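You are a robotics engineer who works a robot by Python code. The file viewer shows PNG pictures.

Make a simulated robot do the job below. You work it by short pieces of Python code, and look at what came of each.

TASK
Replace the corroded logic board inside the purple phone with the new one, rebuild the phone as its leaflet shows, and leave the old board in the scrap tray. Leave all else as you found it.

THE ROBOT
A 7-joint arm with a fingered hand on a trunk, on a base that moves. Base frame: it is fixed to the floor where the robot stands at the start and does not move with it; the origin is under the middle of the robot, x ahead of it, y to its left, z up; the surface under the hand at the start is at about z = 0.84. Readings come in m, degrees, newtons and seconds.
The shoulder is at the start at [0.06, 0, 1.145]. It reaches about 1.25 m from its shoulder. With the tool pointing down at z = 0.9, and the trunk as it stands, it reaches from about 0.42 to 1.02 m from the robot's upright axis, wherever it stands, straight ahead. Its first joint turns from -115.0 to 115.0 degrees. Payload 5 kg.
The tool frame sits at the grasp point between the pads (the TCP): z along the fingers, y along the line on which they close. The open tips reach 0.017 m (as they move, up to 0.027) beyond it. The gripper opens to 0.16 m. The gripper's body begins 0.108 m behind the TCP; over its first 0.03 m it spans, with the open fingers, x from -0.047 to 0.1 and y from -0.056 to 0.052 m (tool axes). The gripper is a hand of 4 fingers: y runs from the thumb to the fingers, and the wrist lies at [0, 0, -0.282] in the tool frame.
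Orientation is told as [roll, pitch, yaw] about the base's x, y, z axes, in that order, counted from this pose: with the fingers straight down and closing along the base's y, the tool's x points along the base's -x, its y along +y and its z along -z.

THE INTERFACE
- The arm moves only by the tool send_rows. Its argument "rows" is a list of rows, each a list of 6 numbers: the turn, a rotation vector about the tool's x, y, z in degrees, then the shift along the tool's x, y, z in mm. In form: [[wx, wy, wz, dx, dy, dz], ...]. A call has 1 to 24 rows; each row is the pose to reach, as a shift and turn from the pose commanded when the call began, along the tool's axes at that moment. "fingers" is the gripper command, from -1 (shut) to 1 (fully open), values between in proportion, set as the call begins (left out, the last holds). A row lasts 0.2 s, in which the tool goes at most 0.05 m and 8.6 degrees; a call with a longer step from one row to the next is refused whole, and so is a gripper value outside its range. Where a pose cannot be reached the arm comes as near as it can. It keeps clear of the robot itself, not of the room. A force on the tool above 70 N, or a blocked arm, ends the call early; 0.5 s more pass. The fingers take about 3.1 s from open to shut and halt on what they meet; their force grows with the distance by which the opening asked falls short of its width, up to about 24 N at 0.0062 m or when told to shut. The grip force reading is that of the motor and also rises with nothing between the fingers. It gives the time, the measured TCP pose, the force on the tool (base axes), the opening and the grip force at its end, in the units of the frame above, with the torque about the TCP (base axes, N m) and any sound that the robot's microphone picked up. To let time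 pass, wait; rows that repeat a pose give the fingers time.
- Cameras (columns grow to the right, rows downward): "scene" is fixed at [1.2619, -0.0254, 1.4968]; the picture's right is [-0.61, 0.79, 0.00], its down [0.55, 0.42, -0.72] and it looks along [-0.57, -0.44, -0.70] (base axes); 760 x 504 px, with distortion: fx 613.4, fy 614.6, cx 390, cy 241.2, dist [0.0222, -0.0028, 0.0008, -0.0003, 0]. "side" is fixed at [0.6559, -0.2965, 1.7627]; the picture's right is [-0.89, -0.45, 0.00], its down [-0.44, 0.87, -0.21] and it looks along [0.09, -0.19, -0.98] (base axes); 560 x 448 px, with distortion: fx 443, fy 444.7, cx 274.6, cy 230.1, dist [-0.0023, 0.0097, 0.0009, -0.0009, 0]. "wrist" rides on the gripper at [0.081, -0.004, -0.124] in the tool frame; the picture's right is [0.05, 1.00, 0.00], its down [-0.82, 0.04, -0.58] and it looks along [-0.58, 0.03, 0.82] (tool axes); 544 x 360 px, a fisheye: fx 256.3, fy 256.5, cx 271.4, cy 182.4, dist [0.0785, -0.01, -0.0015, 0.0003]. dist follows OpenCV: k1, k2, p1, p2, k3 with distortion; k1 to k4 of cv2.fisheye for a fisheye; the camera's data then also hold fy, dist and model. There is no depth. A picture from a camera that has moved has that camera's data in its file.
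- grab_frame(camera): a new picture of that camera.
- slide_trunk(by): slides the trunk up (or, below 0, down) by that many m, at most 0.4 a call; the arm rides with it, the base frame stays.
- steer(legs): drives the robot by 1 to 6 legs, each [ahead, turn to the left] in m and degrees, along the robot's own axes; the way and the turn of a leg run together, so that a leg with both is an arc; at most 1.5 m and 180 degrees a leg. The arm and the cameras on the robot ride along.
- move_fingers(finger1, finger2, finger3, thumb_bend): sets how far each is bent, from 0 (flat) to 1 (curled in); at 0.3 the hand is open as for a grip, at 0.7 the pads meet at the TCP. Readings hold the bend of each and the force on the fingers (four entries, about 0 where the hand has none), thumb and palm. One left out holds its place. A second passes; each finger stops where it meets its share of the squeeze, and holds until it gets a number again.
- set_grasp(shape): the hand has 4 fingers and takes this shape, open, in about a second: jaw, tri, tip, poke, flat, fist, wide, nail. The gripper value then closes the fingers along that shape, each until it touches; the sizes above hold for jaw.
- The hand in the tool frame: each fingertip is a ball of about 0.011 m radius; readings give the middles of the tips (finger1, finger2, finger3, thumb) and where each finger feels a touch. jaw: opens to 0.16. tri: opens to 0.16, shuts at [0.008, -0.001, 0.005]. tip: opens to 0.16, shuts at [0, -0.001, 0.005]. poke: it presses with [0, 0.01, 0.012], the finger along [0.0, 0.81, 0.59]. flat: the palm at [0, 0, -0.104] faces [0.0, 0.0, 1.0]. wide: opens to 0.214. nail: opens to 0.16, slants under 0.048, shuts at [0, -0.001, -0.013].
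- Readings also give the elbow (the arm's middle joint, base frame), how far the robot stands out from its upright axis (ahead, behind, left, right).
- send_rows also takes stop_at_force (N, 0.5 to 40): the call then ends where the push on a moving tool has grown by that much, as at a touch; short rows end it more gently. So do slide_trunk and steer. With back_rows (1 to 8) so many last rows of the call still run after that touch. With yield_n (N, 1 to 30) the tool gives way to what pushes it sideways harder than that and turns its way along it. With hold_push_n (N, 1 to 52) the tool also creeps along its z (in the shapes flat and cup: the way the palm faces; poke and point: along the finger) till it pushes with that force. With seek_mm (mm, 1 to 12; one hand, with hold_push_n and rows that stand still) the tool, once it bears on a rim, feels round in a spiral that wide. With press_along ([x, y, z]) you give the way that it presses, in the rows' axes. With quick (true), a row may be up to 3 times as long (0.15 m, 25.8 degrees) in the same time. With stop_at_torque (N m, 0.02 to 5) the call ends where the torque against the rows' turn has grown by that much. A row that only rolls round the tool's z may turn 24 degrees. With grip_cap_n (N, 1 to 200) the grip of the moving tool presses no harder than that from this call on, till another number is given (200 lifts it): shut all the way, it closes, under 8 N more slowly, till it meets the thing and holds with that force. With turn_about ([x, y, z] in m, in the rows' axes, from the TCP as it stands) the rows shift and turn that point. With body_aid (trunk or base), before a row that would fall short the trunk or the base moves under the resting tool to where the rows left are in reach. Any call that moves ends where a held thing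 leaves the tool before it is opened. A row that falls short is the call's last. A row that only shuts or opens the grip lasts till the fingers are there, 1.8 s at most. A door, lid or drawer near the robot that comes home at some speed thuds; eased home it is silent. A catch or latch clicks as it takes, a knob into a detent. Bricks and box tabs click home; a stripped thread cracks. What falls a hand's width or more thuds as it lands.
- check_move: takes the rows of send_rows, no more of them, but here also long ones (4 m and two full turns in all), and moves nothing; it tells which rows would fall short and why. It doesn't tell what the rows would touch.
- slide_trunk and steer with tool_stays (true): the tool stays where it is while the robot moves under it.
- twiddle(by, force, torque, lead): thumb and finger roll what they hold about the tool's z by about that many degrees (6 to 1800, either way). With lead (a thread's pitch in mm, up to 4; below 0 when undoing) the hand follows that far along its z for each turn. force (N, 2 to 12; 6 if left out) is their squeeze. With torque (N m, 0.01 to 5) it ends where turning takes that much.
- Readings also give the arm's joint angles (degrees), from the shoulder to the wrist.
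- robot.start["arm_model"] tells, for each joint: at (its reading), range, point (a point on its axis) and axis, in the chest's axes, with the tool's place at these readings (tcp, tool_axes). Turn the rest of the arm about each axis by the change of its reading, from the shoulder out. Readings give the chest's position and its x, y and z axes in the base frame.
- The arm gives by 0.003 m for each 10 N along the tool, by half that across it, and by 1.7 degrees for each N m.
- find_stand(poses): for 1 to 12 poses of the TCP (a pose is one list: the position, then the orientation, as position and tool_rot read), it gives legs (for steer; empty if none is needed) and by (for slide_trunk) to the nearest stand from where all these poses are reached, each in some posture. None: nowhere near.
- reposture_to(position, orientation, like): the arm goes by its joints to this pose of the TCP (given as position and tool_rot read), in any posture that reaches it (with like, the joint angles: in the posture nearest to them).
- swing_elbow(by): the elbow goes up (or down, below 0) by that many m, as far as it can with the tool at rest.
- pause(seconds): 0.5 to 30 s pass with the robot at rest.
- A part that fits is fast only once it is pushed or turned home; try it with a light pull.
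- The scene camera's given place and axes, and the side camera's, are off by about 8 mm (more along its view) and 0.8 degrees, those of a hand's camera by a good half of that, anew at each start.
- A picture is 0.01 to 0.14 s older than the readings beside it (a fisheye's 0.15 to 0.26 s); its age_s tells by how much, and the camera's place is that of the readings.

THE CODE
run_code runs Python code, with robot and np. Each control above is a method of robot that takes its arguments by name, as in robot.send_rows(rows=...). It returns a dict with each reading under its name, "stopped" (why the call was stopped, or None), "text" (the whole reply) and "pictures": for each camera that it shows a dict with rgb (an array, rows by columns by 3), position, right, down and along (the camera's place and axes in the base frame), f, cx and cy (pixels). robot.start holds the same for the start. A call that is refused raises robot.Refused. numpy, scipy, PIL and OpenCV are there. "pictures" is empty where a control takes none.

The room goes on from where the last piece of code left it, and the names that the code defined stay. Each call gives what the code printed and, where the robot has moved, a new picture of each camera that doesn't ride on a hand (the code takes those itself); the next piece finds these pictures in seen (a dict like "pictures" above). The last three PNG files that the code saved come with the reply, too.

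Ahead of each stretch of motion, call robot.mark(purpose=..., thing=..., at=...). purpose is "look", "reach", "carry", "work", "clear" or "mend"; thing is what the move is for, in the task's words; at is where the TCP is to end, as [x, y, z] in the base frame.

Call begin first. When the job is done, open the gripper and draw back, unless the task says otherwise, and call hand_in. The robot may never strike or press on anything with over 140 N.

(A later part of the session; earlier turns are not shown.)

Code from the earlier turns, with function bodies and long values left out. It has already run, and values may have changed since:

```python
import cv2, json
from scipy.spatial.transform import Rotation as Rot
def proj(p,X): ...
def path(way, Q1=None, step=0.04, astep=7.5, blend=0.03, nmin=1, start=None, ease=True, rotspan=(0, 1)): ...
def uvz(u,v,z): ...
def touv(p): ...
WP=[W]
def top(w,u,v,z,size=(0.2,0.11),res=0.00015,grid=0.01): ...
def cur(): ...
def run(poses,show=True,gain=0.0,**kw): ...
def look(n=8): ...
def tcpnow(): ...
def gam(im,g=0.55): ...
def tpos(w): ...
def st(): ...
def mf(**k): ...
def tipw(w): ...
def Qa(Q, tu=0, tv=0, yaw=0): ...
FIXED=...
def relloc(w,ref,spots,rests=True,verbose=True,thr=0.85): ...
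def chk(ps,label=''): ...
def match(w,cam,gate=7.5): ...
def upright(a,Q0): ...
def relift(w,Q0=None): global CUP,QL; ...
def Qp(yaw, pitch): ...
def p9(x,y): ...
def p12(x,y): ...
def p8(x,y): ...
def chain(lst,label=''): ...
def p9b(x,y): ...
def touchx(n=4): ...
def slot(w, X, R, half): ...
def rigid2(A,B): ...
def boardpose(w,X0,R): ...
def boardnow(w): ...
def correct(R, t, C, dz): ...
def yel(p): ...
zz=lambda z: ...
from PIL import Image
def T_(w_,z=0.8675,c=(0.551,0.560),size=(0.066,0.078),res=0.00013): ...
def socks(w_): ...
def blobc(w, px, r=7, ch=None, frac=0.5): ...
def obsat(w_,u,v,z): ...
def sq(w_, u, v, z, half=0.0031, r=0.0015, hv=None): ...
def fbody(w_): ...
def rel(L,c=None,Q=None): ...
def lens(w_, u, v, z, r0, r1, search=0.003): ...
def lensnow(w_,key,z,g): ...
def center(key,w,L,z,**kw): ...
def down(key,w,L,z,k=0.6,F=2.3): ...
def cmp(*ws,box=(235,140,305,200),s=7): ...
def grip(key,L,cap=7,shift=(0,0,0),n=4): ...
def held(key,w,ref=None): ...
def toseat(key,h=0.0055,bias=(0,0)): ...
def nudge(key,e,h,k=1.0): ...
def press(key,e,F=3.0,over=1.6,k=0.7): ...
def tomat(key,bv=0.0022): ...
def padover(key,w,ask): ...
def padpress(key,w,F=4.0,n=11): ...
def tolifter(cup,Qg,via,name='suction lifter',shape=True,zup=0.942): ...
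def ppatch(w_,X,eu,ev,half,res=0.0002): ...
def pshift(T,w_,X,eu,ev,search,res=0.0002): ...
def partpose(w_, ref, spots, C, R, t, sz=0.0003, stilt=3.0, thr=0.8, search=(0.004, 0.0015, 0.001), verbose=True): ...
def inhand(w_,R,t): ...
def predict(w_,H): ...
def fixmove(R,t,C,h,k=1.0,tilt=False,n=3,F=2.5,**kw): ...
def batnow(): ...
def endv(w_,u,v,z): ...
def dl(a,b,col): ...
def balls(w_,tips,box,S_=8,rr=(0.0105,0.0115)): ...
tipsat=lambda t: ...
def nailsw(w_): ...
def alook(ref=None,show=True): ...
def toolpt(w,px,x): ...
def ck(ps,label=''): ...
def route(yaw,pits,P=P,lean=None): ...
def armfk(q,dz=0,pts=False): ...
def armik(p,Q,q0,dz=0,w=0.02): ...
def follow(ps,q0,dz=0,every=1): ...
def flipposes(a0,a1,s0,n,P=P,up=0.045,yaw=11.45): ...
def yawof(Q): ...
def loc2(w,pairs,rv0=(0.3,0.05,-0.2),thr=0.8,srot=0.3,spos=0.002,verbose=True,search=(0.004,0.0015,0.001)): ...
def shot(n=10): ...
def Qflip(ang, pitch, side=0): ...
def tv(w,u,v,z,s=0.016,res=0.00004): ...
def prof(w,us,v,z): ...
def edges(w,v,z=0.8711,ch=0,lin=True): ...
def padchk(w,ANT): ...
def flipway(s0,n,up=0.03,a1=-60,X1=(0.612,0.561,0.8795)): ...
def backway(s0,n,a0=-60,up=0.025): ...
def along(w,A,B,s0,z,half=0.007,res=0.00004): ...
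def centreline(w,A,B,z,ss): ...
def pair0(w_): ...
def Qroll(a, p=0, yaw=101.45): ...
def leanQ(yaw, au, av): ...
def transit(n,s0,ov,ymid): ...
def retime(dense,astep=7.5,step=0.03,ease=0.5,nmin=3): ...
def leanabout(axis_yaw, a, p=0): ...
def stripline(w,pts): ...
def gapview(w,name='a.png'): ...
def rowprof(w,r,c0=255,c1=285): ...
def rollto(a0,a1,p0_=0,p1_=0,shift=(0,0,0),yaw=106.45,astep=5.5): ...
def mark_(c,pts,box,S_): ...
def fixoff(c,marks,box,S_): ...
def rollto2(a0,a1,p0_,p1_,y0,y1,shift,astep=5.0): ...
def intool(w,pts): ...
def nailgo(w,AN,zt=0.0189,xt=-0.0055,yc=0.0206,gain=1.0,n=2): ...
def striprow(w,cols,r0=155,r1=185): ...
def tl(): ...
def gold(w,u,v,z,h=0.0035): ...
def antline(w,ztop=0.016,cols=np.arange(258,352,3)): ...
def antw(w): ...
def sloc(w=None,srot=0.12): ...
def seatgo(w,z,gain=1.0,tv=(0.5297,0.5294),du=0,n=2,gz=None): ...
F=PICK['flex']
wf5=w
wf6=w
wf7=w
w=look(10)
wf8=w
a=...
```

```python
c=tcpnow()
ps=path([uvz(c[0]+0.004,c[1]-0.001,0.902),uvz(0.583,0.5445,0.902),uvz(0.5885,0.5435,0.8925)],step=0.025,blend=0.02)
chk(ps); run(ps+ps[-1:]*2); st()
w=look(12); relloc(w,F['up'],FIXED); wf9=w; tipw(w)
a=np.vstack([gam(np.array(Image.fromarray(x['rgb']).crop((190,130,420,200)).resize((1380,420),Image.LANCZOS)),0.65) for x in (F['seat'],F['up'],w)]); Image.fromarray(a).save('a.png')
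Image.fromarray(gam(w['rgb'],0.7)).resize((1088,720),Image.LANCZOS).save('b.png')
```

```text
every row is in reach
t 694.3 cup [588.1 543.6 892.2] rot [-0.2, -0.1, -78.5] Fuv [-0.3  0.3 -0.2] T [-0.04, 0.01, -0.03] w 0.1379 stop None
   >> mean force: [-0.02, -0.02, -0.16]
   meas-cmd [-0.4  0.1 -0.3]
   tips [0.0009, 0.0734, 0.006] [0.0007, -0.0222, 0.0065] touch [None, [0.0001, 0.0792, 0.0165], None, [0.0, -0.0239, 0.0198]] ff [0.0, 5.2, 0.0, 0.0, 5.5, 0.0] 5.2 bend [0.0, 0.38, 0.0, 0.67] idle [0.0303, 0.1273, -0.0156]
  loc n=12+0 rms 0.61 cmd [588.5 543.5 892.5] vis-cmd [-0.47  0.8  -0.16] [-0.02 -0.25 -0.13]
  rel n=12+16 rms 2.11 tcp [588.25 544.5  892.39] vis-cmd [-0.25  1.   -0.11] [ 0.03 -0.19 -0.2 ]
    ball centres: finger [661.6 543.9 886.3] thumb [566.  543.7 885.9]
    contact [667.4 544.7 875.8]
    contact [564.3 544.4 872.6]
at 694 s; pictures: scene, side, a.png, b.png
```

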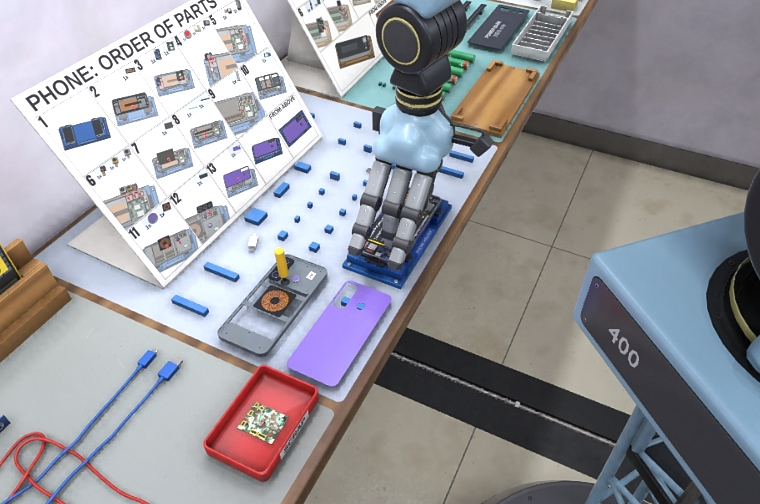

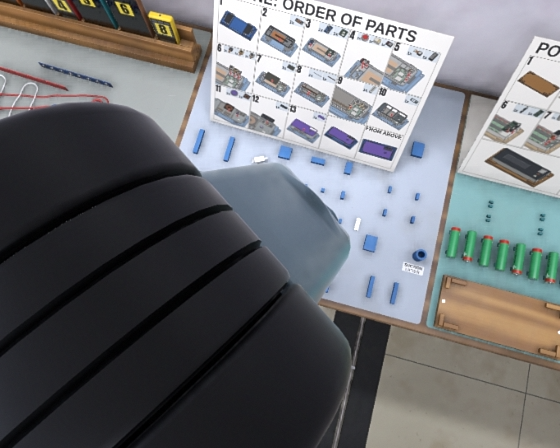

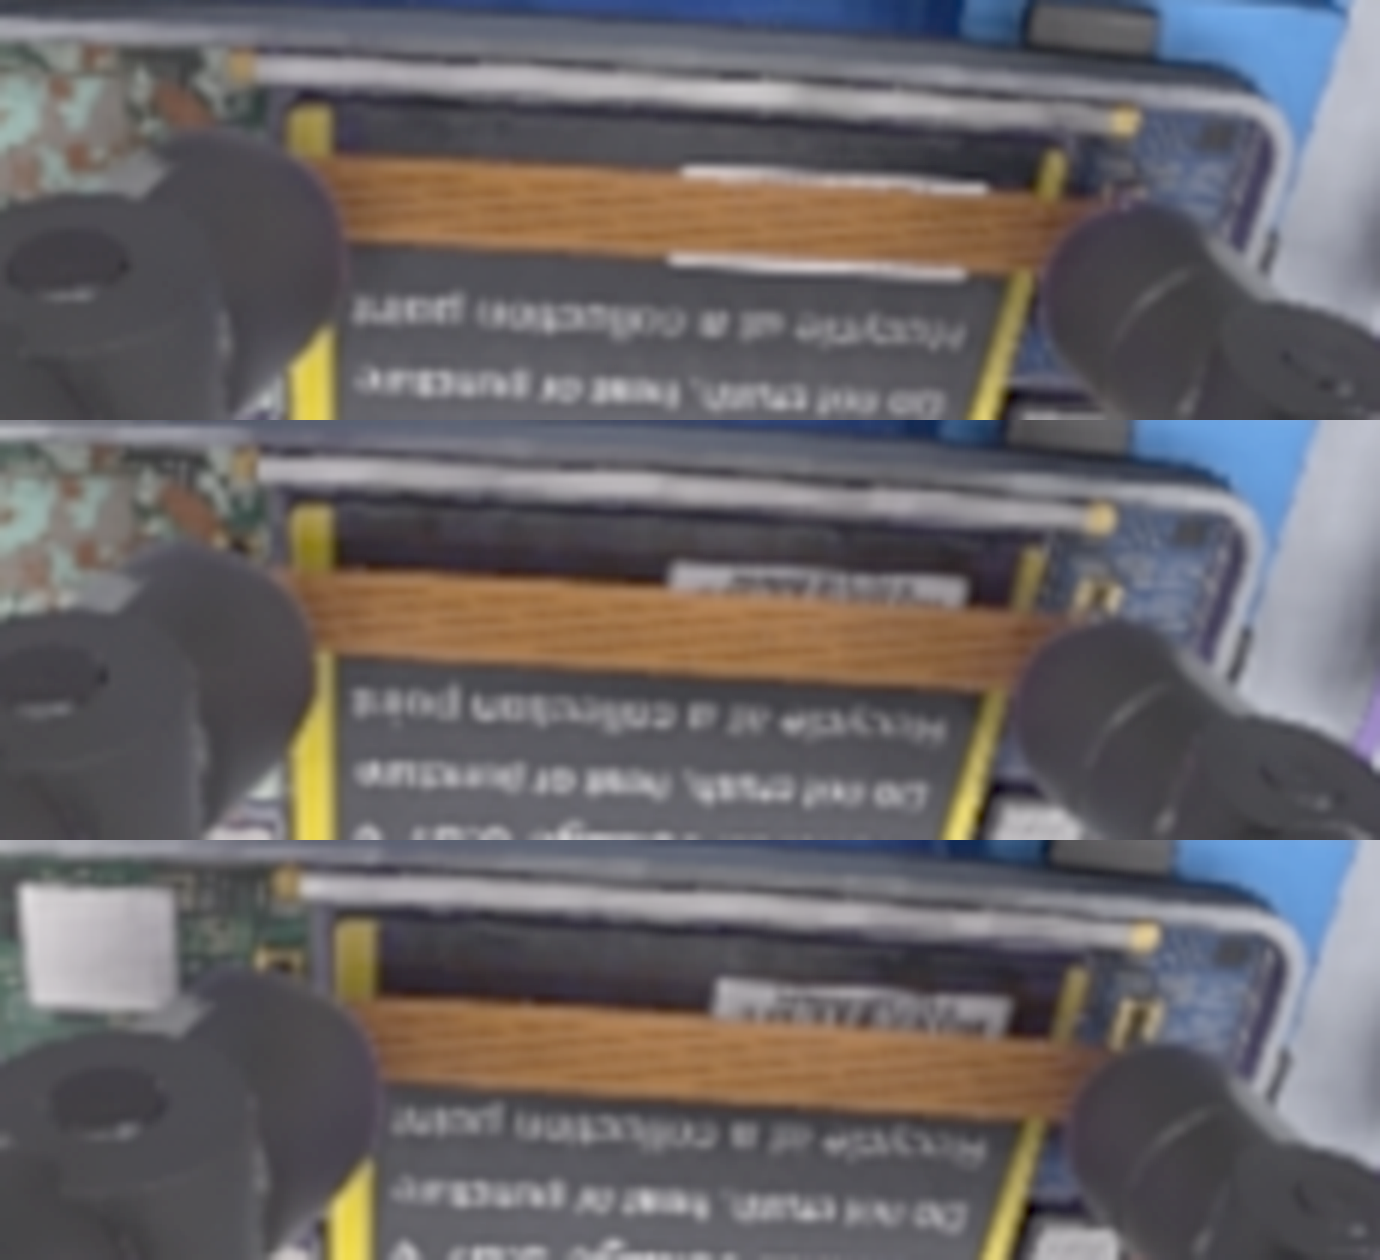

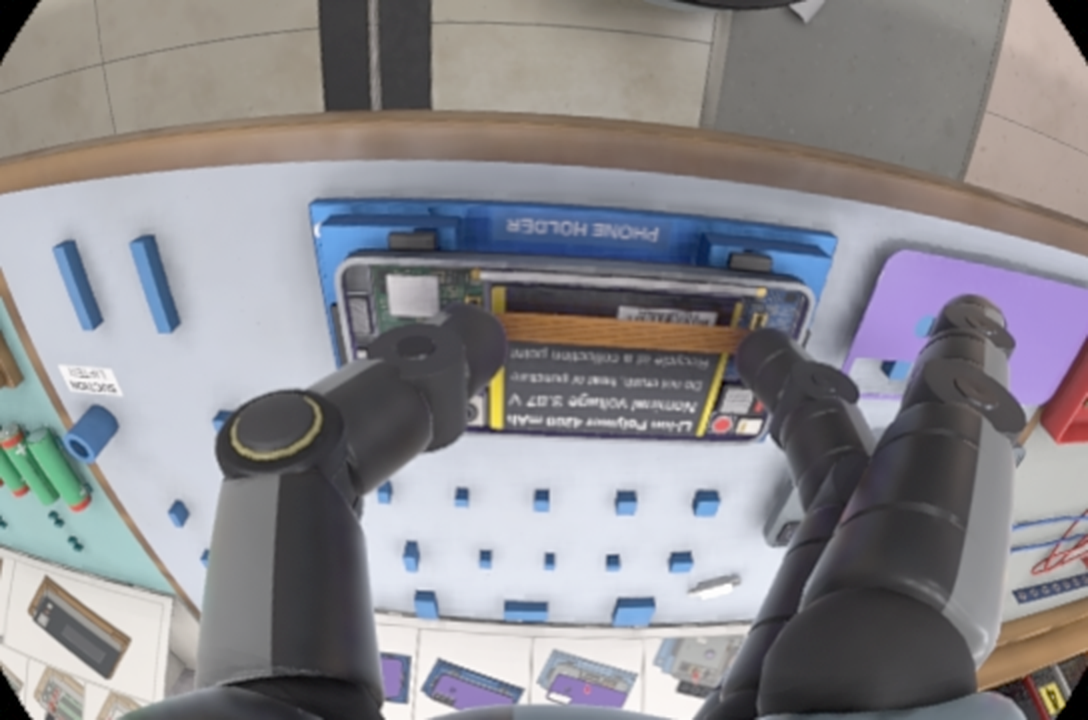

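```python
def ribbon(w,zt,ys=np.arange(-0.008,0.0605,0.001),plane='tool'):
    pv,Qv=w['vis']; t=np.arange(-0.010,0.010,0.00005); out=[]
    for y in ys:
        X=pv+np.c_[t,np.full_like(t,y),np.full_like(t,zt)]@Qv.T; uv=proj(w,X).astype(np.float32)
        p=cv2.remap(w['rgb'].astype(np.float32),uv[None,:,0],uv[None,:,1],cv2.INTER_CUBIC)[0]; g=p[:,0]-p[:,2]
        m=np.median(g[150:250]); i=200;j=200
        b0=np.median(g[:40]); b1=np.median(g[-40:])
        while i>0 and g[i]>(m+b0)/2: i-=1
        while j<len(g)-1 and g[j]>(m+b1)/2: j+=1
        out.append(((t[i]+t[j])/2,t[j]-t[i]))
    out=np.array(out); ok=np.abs(out[:,1]-0.0103)<0.0012
    for it in range(3):
        c=np.polyfit(ys[ok],out[ok,0],1); e=out[:,0]-np.polyval(c,ys); ok&=np.abs(e)<max(0.0001,2*np.std(e[ok]))
    return c,np.median(out[ok,1]),ok.sum()
def flexw(w,zt,yc):
    c,wd,n=ribbon(w,zt); pv,Qv=w['vis']; T=[np.array([np.polyval(c,y),y,zt]) for y in (yc-0.052,yc+0.052)]; E=[touv(pv+Qv@x) for x in T]
    print('   flex ends',(E[0]*1000).round(2),(E[1]*1000).round(2),'tool x',(T[0][0]*1000).round(2),(T[1][0]*1000).round(2),'width %.2f n %d'%(wd*1000,n)); return T
for nm,x,zt,yc in [('66',WP[66],0.01477,0.0237),('67',WP[67],0.0147,0.0237),('seat',F['seat'],0.0154,0.024),('up',F['up'],0.0154,0.021),('wf5',wf5,0.016,0.024),('wf6',wf6,0.01505,0.0245),('wf7',wf7,0.0158,0.028),('wf8',wf8,0.0158,0.0273),('wf9',wf9,0.0158,0.0273)]:
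    print(nm); T=flexw(x,zt,yc)
```

```text
66
   flex ends [564.37 543.6  871.64] [668.36 543.87 871.11] tool x 0.48 0.6 width 10.35 n 67
67
   flex ends [564.51 543.64 871.43] [668.51 543.68 871.6 ] tool x 0.11 0.43 width 10.50 n 64
seat
   flex ends [564.43 543.65 871.58] [668.42 544.04 871.31] tool x 0.2 0.29 width 10.45 n 61
up
   flex ends [561.94 542.23 877.66] [665.93 543.4  877.9 ] tool x 1.07 0.38 width 10.55 n 63
wf5
   flex ends [331.13 586.77 844.49] [435.13 587.02 844.43] tool x 0.55 0.44 width 10.20 n 64
wf6
   flex ends [331.24 586.89 844.56] [435.24 586.98 844.41] tool x -0.42 -0.32 width 10.30 n 63
wf7
   flex ends [334.24 586.68 844.59] [438.24 587.7  844.15] tool x -0.17 -0.96 width 10.35 n 63
wf8
   flex ends [334.92 586.42 855.65] [438.92 587.58 855.5 ] tool x 0.24 -0.72 width 10.30 n 64
wf9
   flex ends [563.53 544.08 876.61] [667.53 545.68 876.51] tool x 0.34 -0.89 width 10.65 n 60
at 694 s; pictures: none, as the robot has not moved
```

```python
FT=np.array([[0.56445,0.54362],[0.66845,0.5438]])
def flexgo(w,z,gain=0.8,n=3,zt=0.0158,yc=0.0273,gz=1.0):
    T=flexw(w,zt,yc); pv,Qv=w['vis']; a,b=[pv+Qv@x for x in T]; ta,tb=uvz(*FT[0],z),uvz(*FT[1],z)
    d0=(b-a)/np.linalg.norm(b-a); d1=(tb-ta)/np.linalg.norm(tb-ta); rv=np.cross(d0,d1); sh=((ta+tb)-(a+b))/2; sh=np.r_[sh[:2]*gain,sh[2]*gz]
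    p,Q=cur(); cm=(T[0]+T[1])/2; X=p+Q@cm; print('   shift',(touv(sh)*1000).round(2),'turn',np.degrees(rv).round(2)); out=[]
    for f in list(np.arange(1,n+1)/n)+[1,1]:
        fl=min(1,f*1.6); Qn=Rot.from_rotvec(rv*fl).as_matrix()@Q; out.append((X+np.r_[sh[:2]*fl,sh[2]*f]-Qn@cm,Qn))
    return out
def fshow(*ws):
    Image.fromarray(np.vstack([gam(np.array(Image.fromarray(x['rgb']).crop((190,130,420,200)).resize((1380,420),Image.LANCZOS)),0.65) for x in ws])).save('a.png')
run(flexgo(wf9,0.8738),stop_at_force=2.3); st()
w=look(12); relloc(w,F['seat'],FIXED); wf10=w; tipw(w); T=flexw(w,0.0158,0.0273); fshow(F['seat'],w)
```

```text
flex ends [563.53 544.08 876.61] [667.53 545.68 876.51] tool x 0.34 -0.89 width 10.65 n 60
   shift [ 0.74 -0.93 -2.76] turn [ 0.01 -0.06  0.78]
t 695.5 cup [588.7 542.9 891. ] rot [0.0, 0.0, -78.1] Fuv [-0.2 -0.5  0.5] T [0.0, -0.02, 0.0] w 0.1379 stop None
   >> mean force: [0.29, -0.04, 0.32]
   meas-cmd [-0.6 -0.1  1.3]
   tips [0.0009, 0.0734, 0.006] [0.0007, -0.0222, 0.0065] touch [None, [0.0002, 0.0787, 0.017], None, [0.0001, -0.0239, 0.0191]] ff [0.2, 5.2, 0.1, 0.0, 5.4, 0.0] 5.1 bend [0.0, 0.38, 0.0, 0.67] idle [0.0303, 0.1273, -0.0156]
  loc n=12+0 rms 0.59 cmd [589.2 542.9 889.7] vis-cmd [-0.74  0.55  0.25] [-0.02 -0.22 -0.42]
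  rel n=12+14 rms 0.87 tcp [588.57 543.54 889.89] vis-cmd [-0.64  0.6   0.18] [-0.04 -0.18 -0.45]
    ball centres: finger [662.  542.2 883.9] thumb [566.4 543.  883.4]
    contact [667.3 542.9 872.9]
    contact [564.7 543.6 870.8]
   flex ends [563.86 543.29 874.1 ] [667.87 544.09 874.06] tool x 0.41 -0.99 width 10.65 n 58
at 696 s; pictures: scene, side, a.png
```

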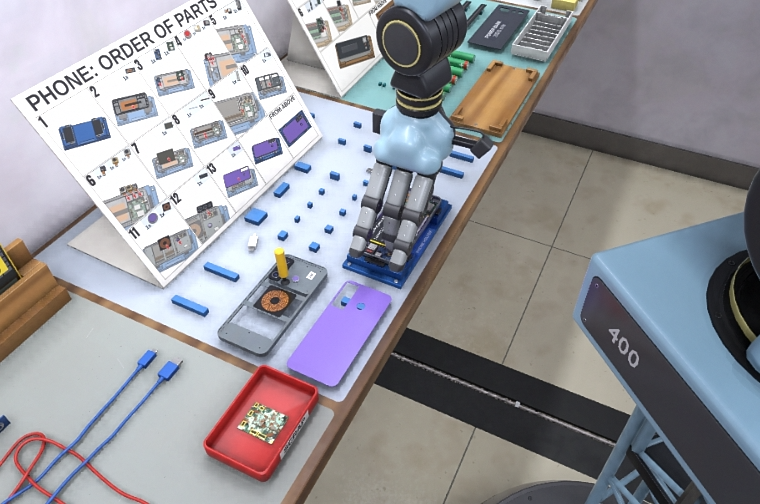

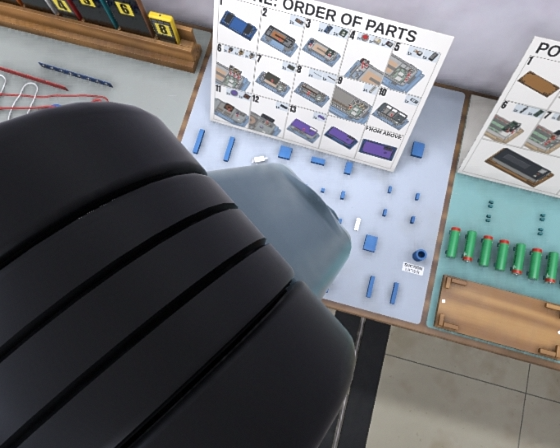

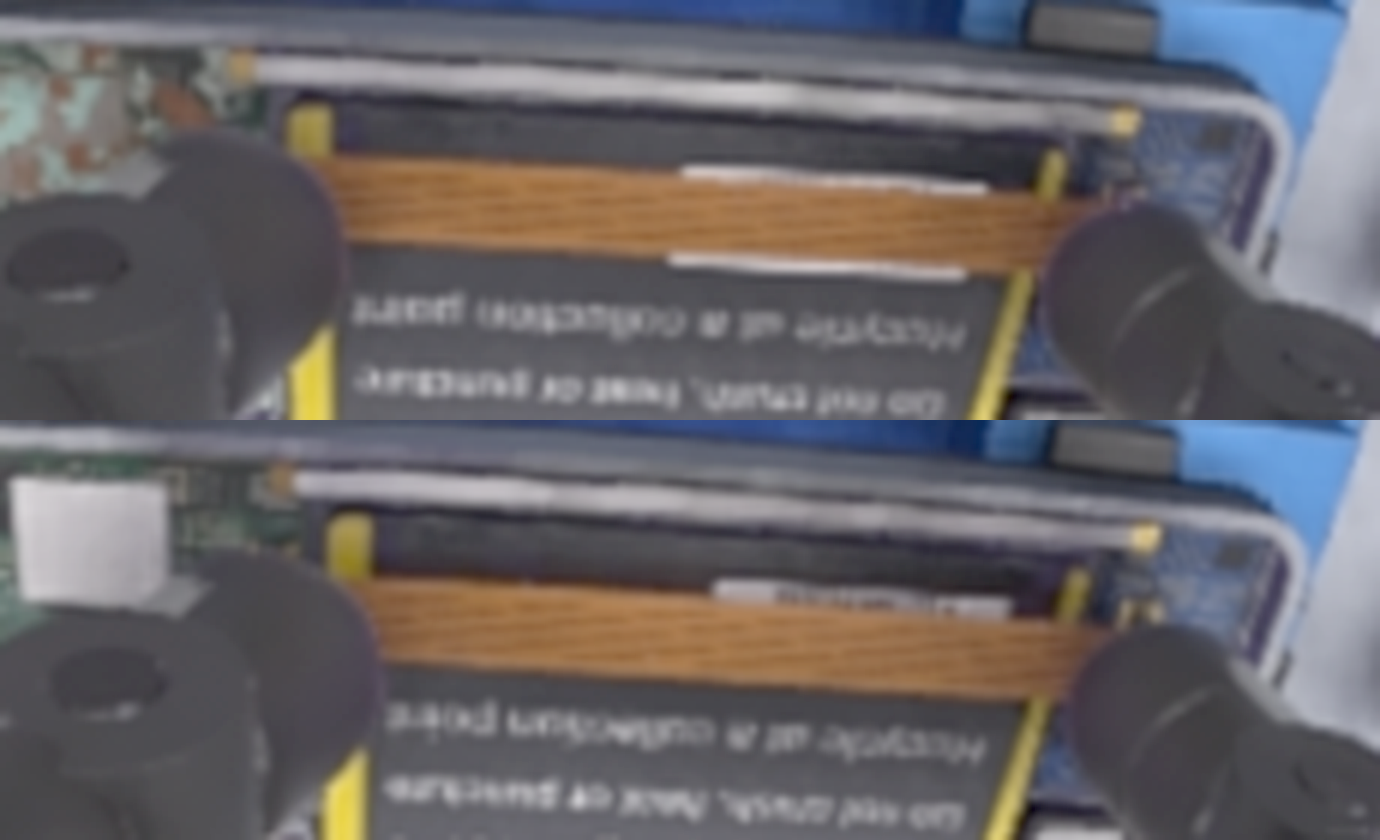

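```python
r=run(flexgo(wf10,0.8722,gain=0.9),stop_at_force=2.3); st()
w=look(12); relloc(w,F['seat'],FIXED); wf11=w; tipw(w); T=flexw(w,0.0158,0.0273); fshow(F['seat'],w)
```

```text
flex ends [563.86 543.29 874.1 ] [667.87 544.09 874.06] tool x 0.41 -0.99 width 10.65 n 58
   shift [ 0.52  0.01 -1.88] turn [ 0.   -0.02  0.34]
t 696.7 cup [589.8 543.5 889.4] rot [0.0, 0.0, -77.7] Fuv [-0.6 -0.3  1.8] T [-0.07, 0.02, 0.02] w 0.138 stop None
   >> mean force: [-0.35, -0.48, 1.27]
   meas-cmd [0.2 0.4 1. ]
   tips [0.0009, 0.0734, 0.006] [0.0007, -0.0222, 0.0065] touch [None, [0.0006, 0.0793, 0.0172], None, [-0.0005, -0.0237, 0.0203]] ff [0.0, 5.1, 0.1, 0.0, 6.4, 0.0] 6.0 bend [0.0, 0.38, 0.0, 0.67] idle [0.0303, 0.1273, -0.0156]
  loc n=12+0 rms 0.47 cmd [589.7 543.1 887.8] vis-cmd [-0.43  0.23  0.94] [-0.01 -0.2  -0.25]
  rel n=12+14 rms 1.14 tcp [589.48 543.52 888.71] vis-cmd [-0.26  0.41  0.89] [ 0.01 -0.14 -0.3 ]
    ball centres: finger [662.9 541.6 882.7] thumb [567.3 543.1 882.2]
    contact [668.8 541.8 871.5]
    contact [565.8 544.4 868.4]
   flex ends [564.77 543.59 872.92] [668.77 542.98 872.87] tool x 0.29 -0.59 width 10.60 n 64
at 697 s; pictures: scene, side, a.png
```

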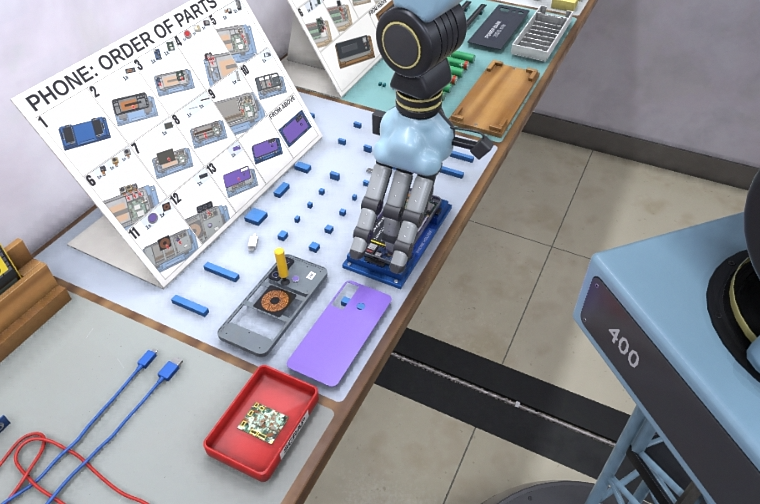

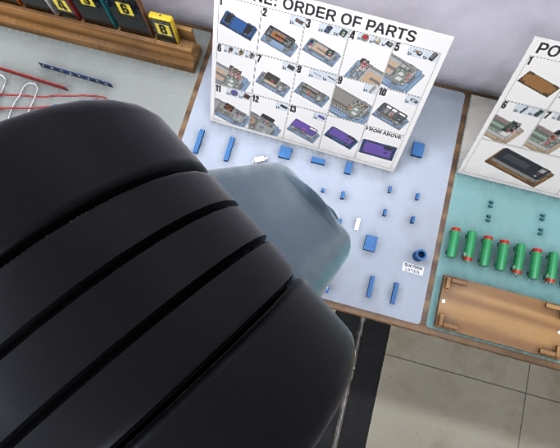

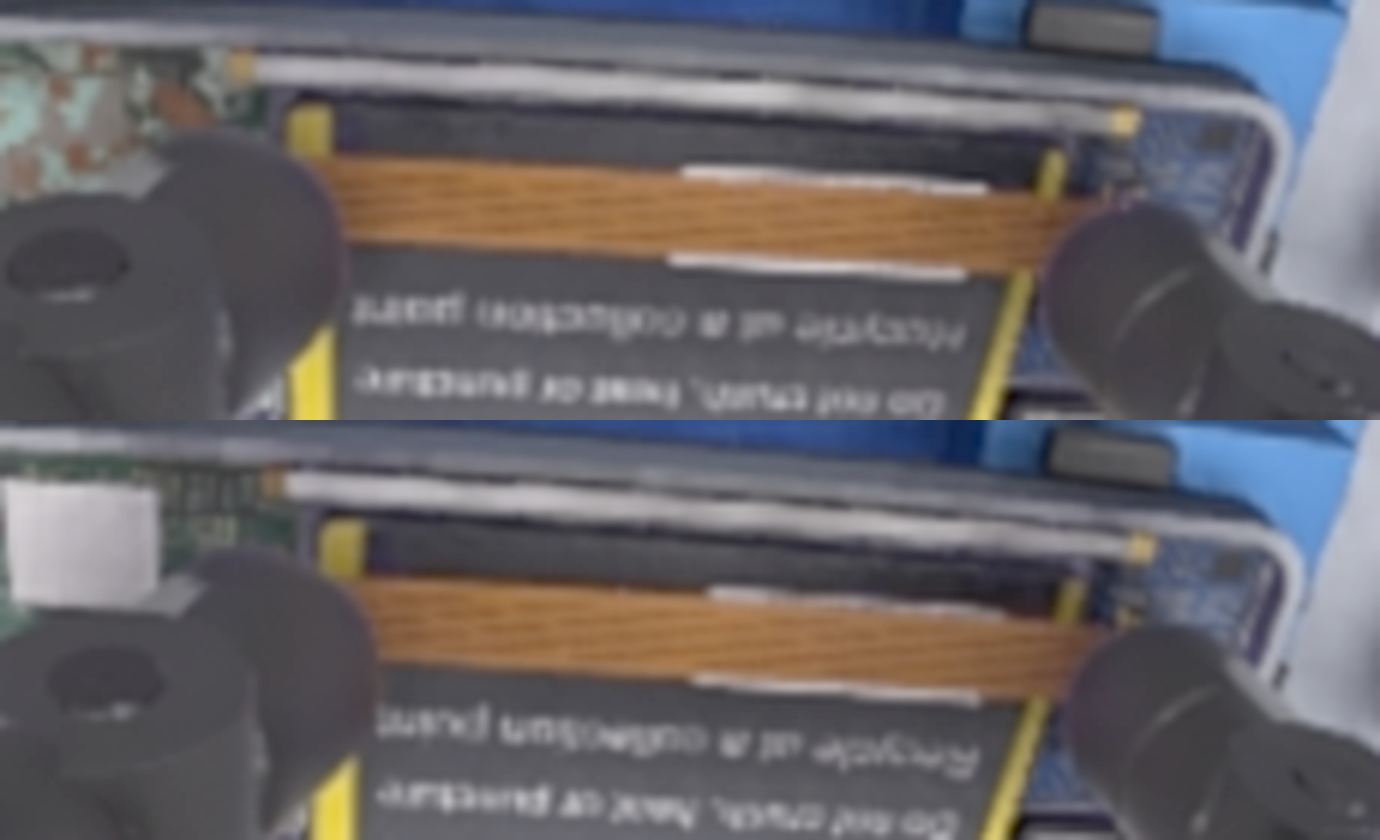

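```python
robot.mark(purpose='work',thing='flex cable',at=list(uvz(0.5892,0.5436,0.8872)))
p,Q=cur(); piv=p+Q@T[0]; out=[]
for f,dz in [(0.6,0),(1,-0.4),(1,-0.9),(1,-1.4),(1,-1.4),(1,-1.4)]:
    Qn=Qa(Q,yaw=-0.28*f); out.append((piv+uvz(-0.0002*f,0,dz*1e-3)-Qn@T[0],Qn))
r=run(out,stop_at_force=4.0); st(); print([l for l in r['text'].split('\n') if 'sound' in l or 'heard' in l])
w=look(12); relloc(w,F['seat'],FIXED); wf12=w; tipw(w); T=flexw(w,0.0158,0.0273); fshow(F['seat'],wf11,w)
```

```text
t 698.3 cup [589.3 543.7 889.3] rot [0.0, 0.0, -77.7] Fuv [ 0.2 -0.2  2.7] T [-0.03, 0.03, 0.04] w 0.1375 stop stopped in row 5: the force on the tool changed by as much as was asked; the commanded pose now lies on the row's line, as far along as the tool got
   >> stopped in row 5: the force on the tool changed by as much as was asked; the commanded pose now lies on the row's line, as far along as the tool got
   tips [0.0009, 0.0734, 0.006] [-0.0002, -0.0208, 0.005] touch [None, [0.0003, 0.0791, 0.0163], None, [-0.0013, -0.0244, 0.0202]] ff [0.1, 6.1, 0.0, 0.1, 7.7, 0.0] 7.2 bend [0.0, 0.38, 0.0, 0.67] idle [0.0303, 0.1273, -0.0156]
[]
  loc n=12+0 rms 0.64 cmd [589.5 543.2 886.4] vis-cmd [-1.    0.42  2.09] [-0.01 -0.2   0.04]
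  rel n=12+14 rms 1.29 tcp [588.8  543.8  888.53] vis-cmd [-0.74  0.57  2.11] [ 0.01 -0.13 -0.03]
    ball centres: finger [662.2 541.9 882.5] thumb [568.  544.3 883.5]
    contact [667.9 542.4 872.2]
    contact [564.4 545.5 868.4]
   flex ends [564.08 543.92 872.75] [668.09 543.61 872.68] tool x 0.23 -0.93 width 10.65 n 61
at 698 s; pictures: scene, side, a.png
```

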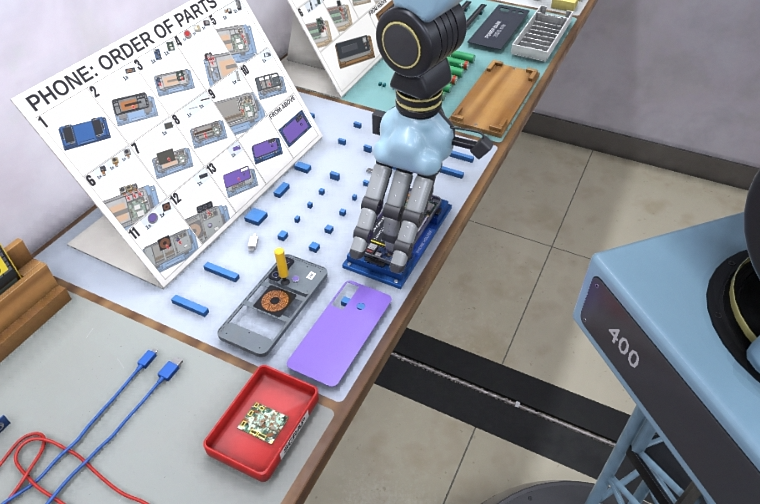

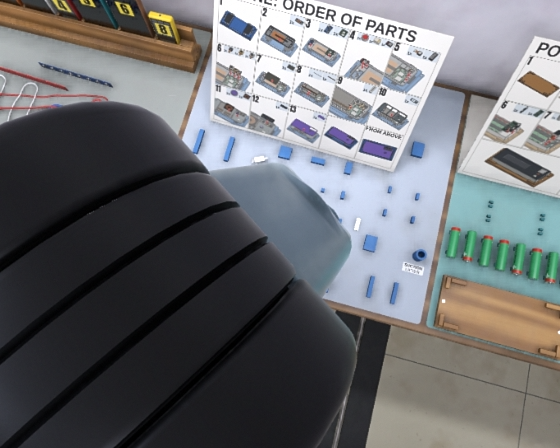

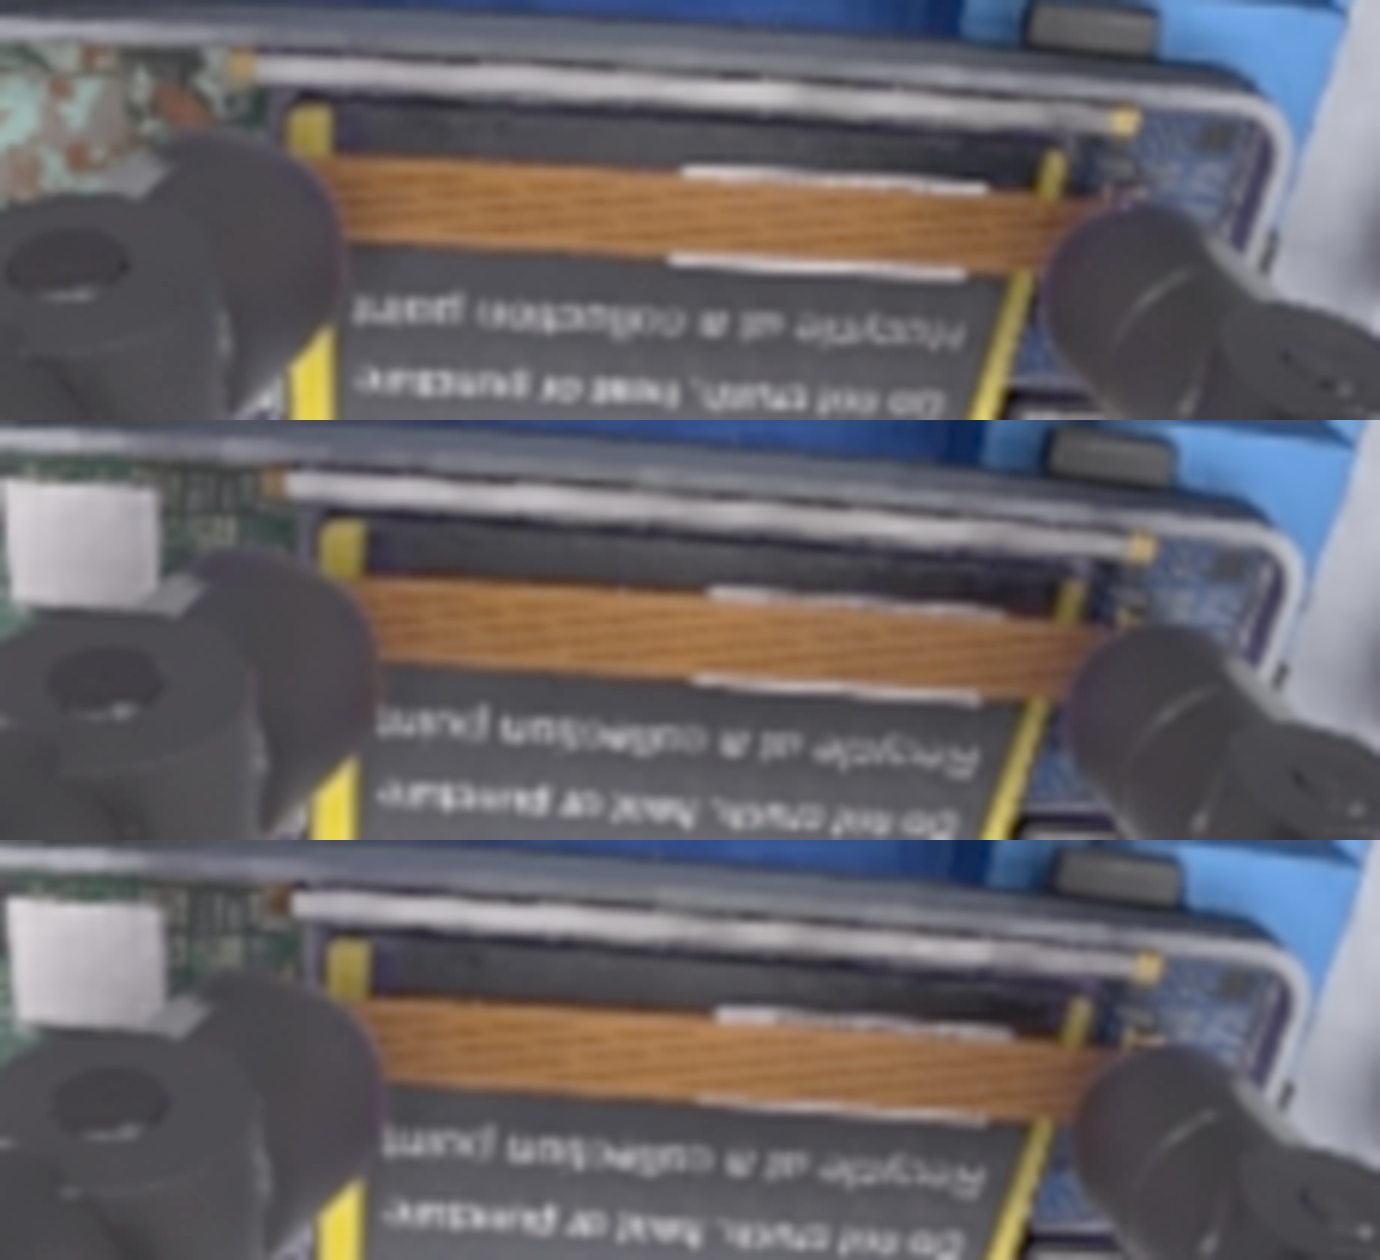

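```python
r=robot.grab_frame(camera='wrist'); print([k for k in r.keys()]); print(r['text'][:500])
```

```text
['stopped', 'text', 'taken', 'pictures']
taken
at 698 s; pictures: none, as the robot has not moved
```

```python
r=run(rel([(0.2,0,-0.4),(0.3,0,-0.8),(0.3,0,-1.2),(0.3,0,-1.6),(0.3,0,-1.6),(0.3,0,-1.6)]),stop_at_force=5.0); st()
w=look(12); relloc(w,F['seat'],FIXED); wf13=w; tipw(w); T=flexw(w,0.0158,0.0273); fshow(F['seat'],wf12,w)
```

```text
t 699.6 cup [588.4 542.7 888.7] rot [0.0, 0.0, -77.7] Fuv [ 0.9 -0.1  0.1] T [-0.01, 0.06, -0.04] w 0.1386 stop None
   >> mean force: [0.37, 0.02, 1.49]
   >> heard: snap
   meas-cmd [-1.5 -0.5  3.9]
   tips [-0.0007, 0.0739, 0.0059] [-0.0002, -0.0214, 0.0058] touch [None, [0.0, 0.0778, 0.0175], None, [-0.0002, -0.024, 0.0196]] ff [0.1, 6.8, 0.0, 0.0, 6.6, 0.0] 6.6 bend [0.0, 0.39, 0.0, 0.67] idle [0.0303, 0.1273, -0.0156]
  loc n=12+0 rms 0.69 cmd [589.8 543.2 884.8] vis-cmd [-0.89  0.37  2.95] [ 0.02 -0.17 -0.04]
  rel n=12+14 rms 1.04 tcp [589.14 543.75 887.67] vis-cmd [-0.7   0.52  2.85] [-0.   -0.11 -0.1 ]
    ball centres: finger [663.  543.5 881.7] thumb [567.7 544.2 881.9]
    contact [666.9 542.8 870.1]
    contact [565.1 544.3 868.1]
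   flex ends [564.42 543.82 871.9 ] [668.42 543.34 871.78] tool x 0.27 -0.61 width 10.20 n 69
at 700 s; pictures: scene, side, a.png
```

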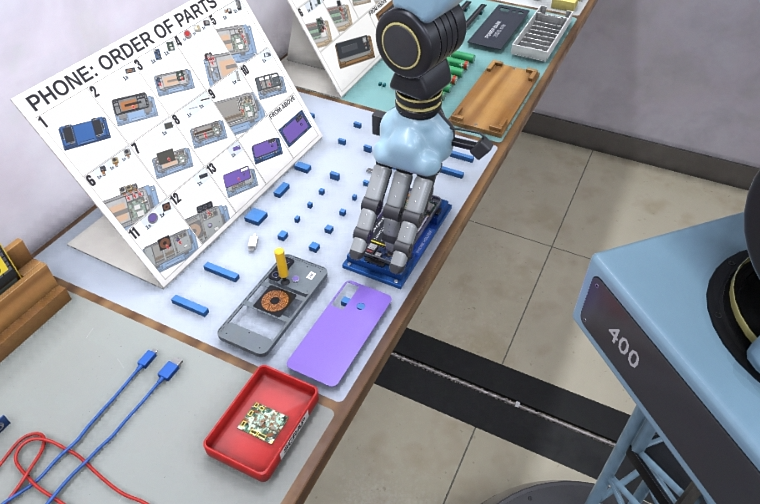

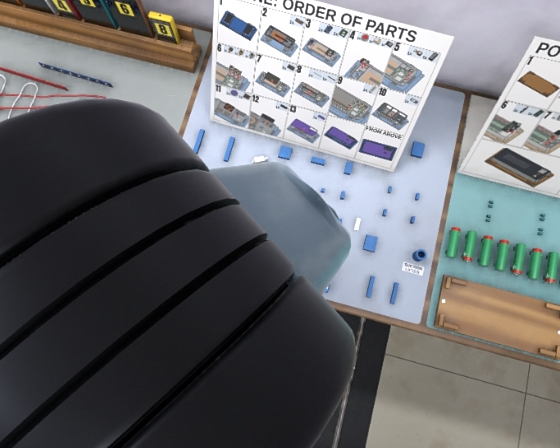

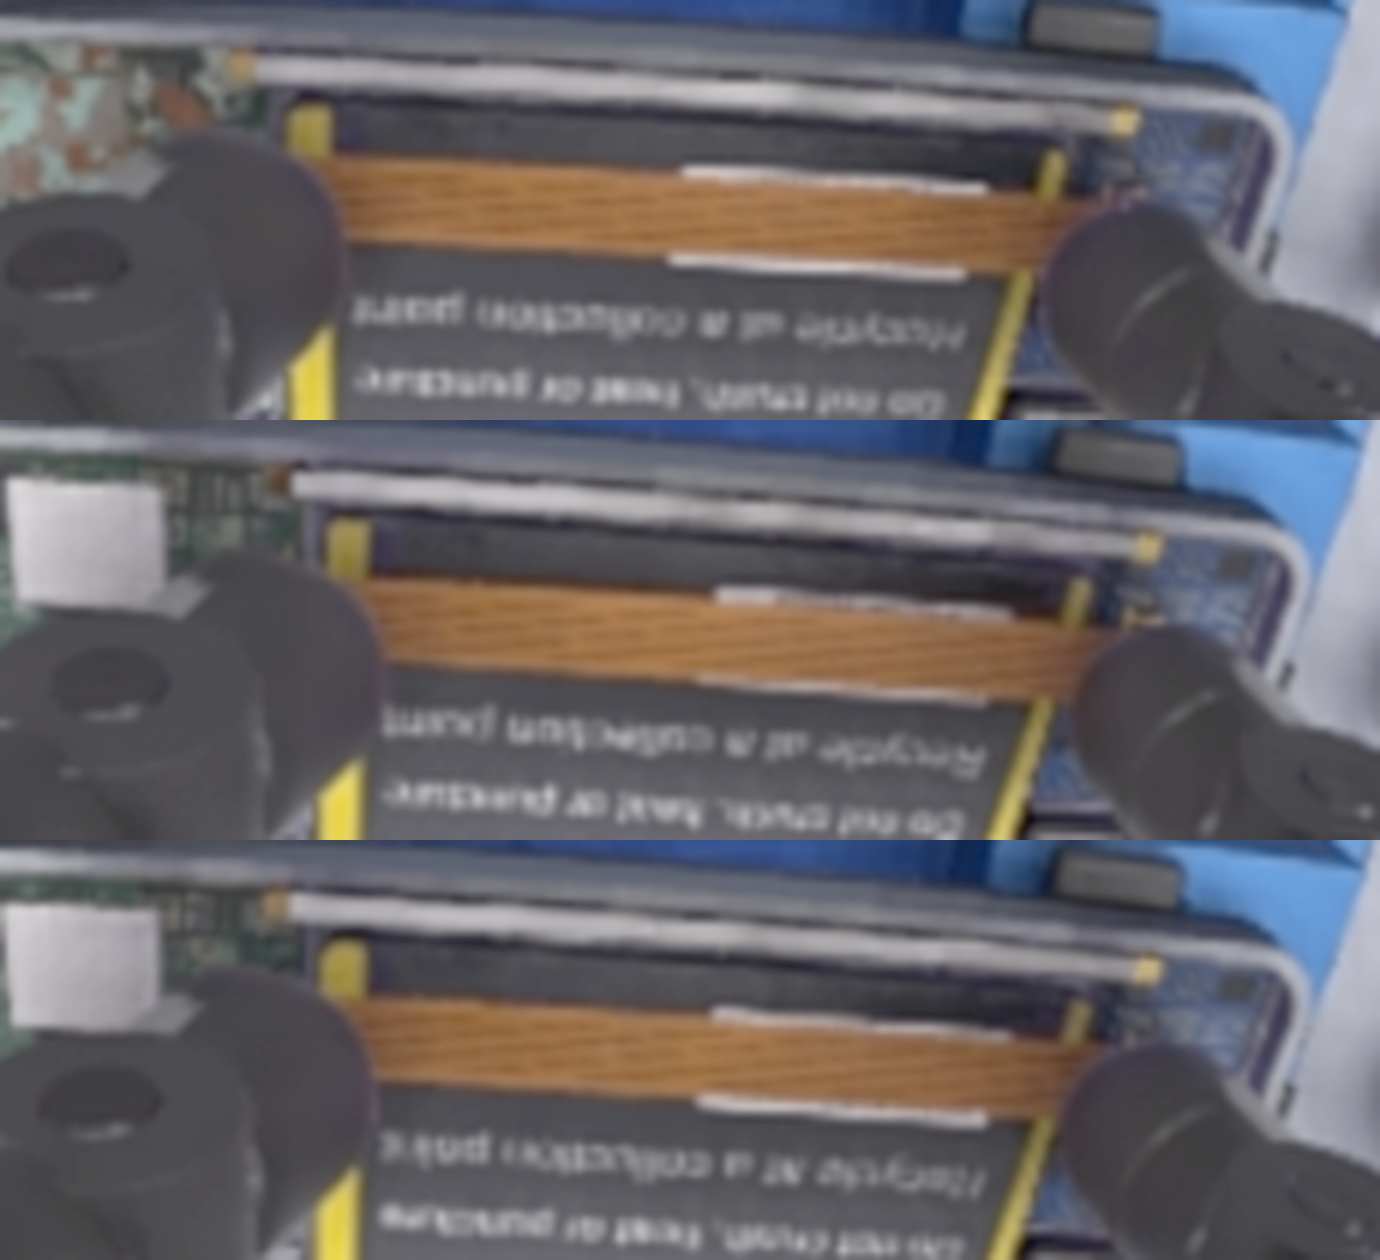

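```python
c=tcpnow(); robot.mark(purpose='clear',thing='flex cable',at=list(uvz(c[0],c[1],c[2]+0.015)))
r=mf(finger2=0.368,thumb_bend=0.634)
if 'pop' not in r['text']:
    r=run(rel([(0,0,2),(0,0,5),(0,0,10),(0,0,15),(0,0,15),(0,0,15)])); st()
w=look(12); relloc(w,WP[64],FIXED); wf14=w
Image.fromarray(np.vstack([gam(top(x,0.6165,0.545,0.8715,size=(0.13,0.04),res=0.00009),0.7) for x in (WP[64],w)])).save('a.png')
```

```text
t 700.8 cup [588.2 542.8 888.3] rot [0.0, -0.1, -77.5] Fuv [-0.1 -0.4 -0.5] T [0.0, -0.02, -0.01] w 0.1433 stop None
   >> mean force: [0.11, -0.01, 0.59]
   >> heard: pop
   tips [0.0004, 0.0784, 0.0058] [0.0, -0.0272, 0.0049] touch None ff [0.0, 0.1, 0.0, 0.0, 0.1, 0.1] 0.1 bend [0.0, 0.36, 0.0, 0.63] idle [0.0303, 0.1273, -0.0156]
  loc n=13+0 rms 0.66 cmd [589.8 543.2 884.8] vis-cmd [-1.09  0.32  2.59] [-0.01 -0.23  0.03]
  rel n=12+11 rms 1.60 tcp [588.99 543.55 887.42] vis-cmd [-0.85  0.31  2.6 ] [-0.02 -0.16 -0.01]
at 701 s; pictures: scene, side, a.png
```

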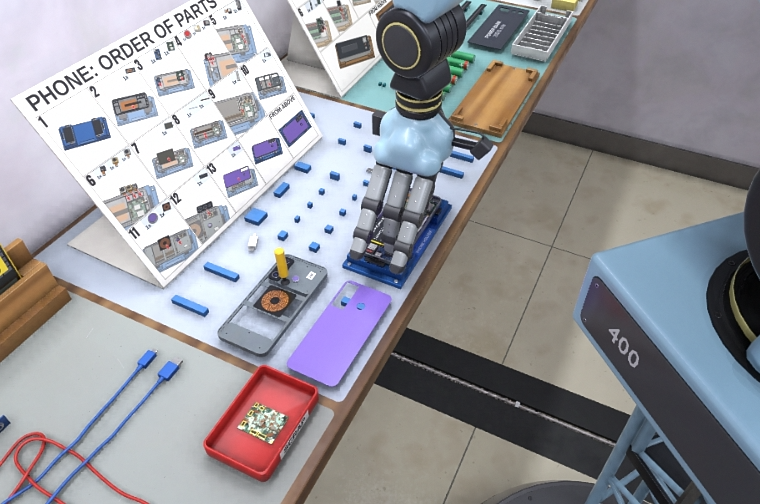

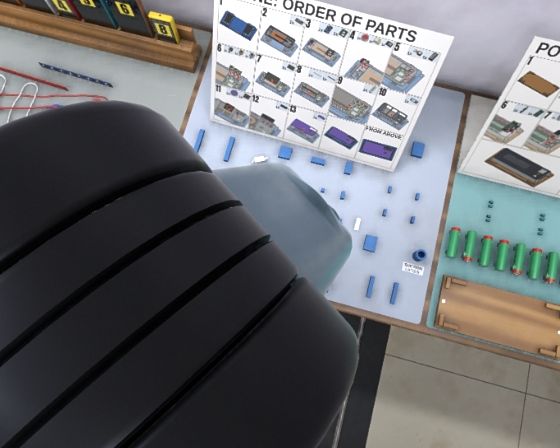

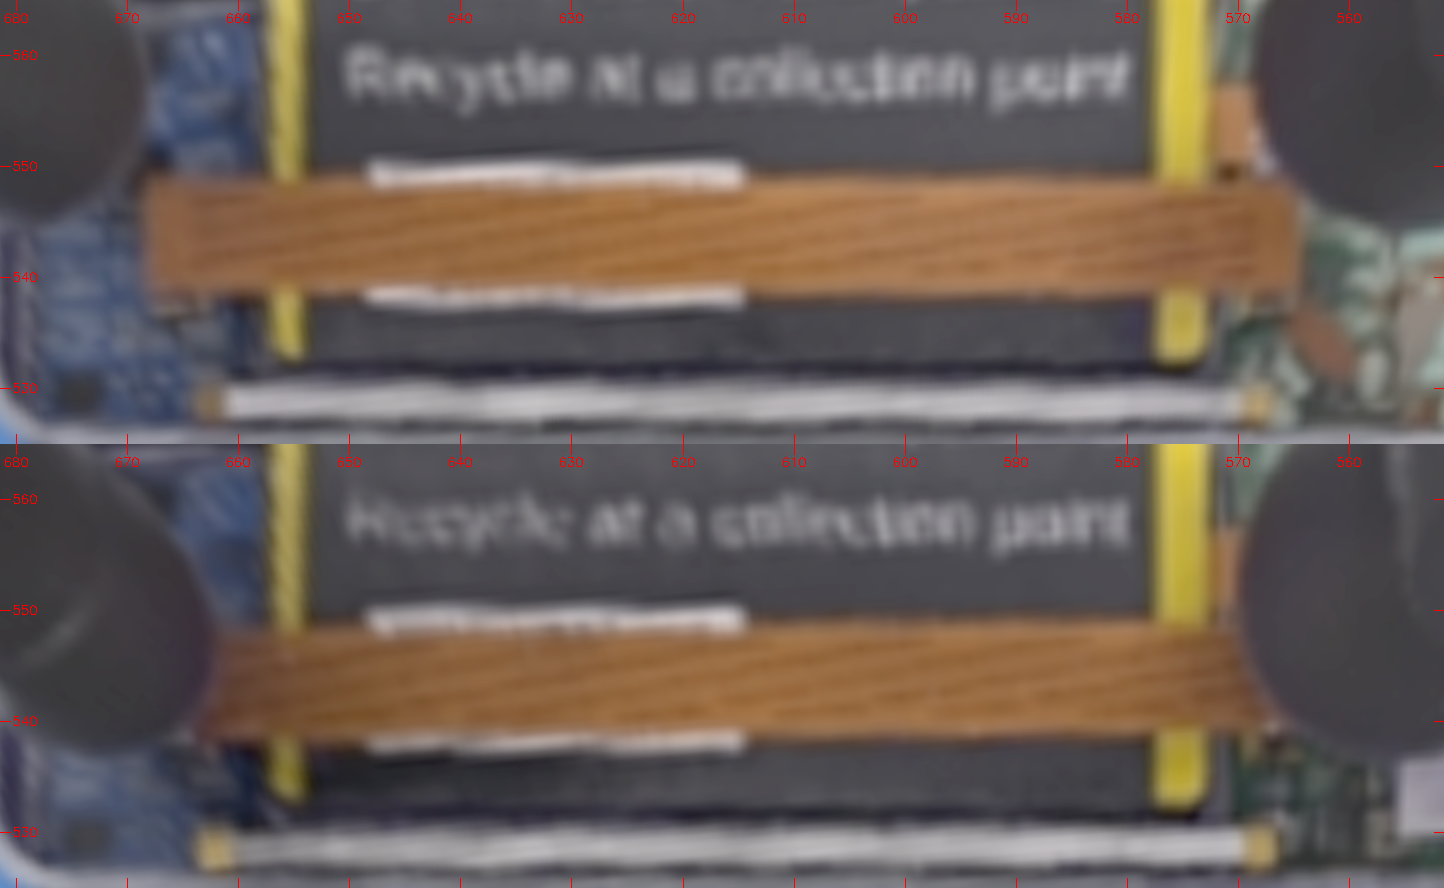

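```python
c=tcpnow(); robot.mark(purpose='mend',thing='flex cable',at=list(uvz(c[0],c[1],c[2]+0.008)))
r=run(rel([(0,0,2.5),(0,0,5),(0,0,7.5),(0,0,7.5),(0,0,7.5)])); st()
w=look(14); relloc(w,WP[64],FIXED); wf15=w
Image.fromarray(np.vstack([gam(top(x,0.6165,0.545,z,size=(0.13,0.04),res=0.00009),0.7) for x,z in ((WP[64],0.8715),(w,0.8715),(w,0.8725))])).save('a.png')
pv,Qv=w['vis']
for z in (0.8715,0.8725): T=flexw(w,tpos(w)[2]-z,0.0273)
```

```text
t 701.9 cup [588.6 544.1 893.4] rot [-0.1, 0.0, -77.6] Fuv [-0.2  0.4 -0.4] T [0.02, 0.02, -0.04] w 0.1426 stop None
   >> mean force: [0.11, 0.07, 0.32]
   meas-cmd [-1.2  0.8  1.1]
   tips [0.0004, 0.0784, 0.0058] [0.0002, -0.0277, 0.0046] touch None ff [0.1, 0.0, 0.1, 0.0, 0.0, 0.0] 0.0 bend [0.0, 0.36, 0.0, 0.63] idle [0.0303, 0.1273, -0.0156]
  loc n=12+0 rms 0.58 cmd [589.8 543.2 892.3] vis-cmd [-0.76  0.1   1.9 ] [ 0.   -0.22  0.  ]
  rel n=11+10 rms 1.72 tcp [589.27 543.31 894.08] vis-cmd [-0.56  0.08  1.76] [-0.07 -0.15 -0.02]
   flex ends [564.57 543.98 871.51] [668.57 543.18 871.46] tool x -0.28 -0.97 width 10.25 n 65
   flex ends [564.56 543.4  872.51] [668.56 542.62 872.45] tool x 0.3 -0.41 width 10.22 n 66
at 702 s; pictures: scene, side, a.png
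```

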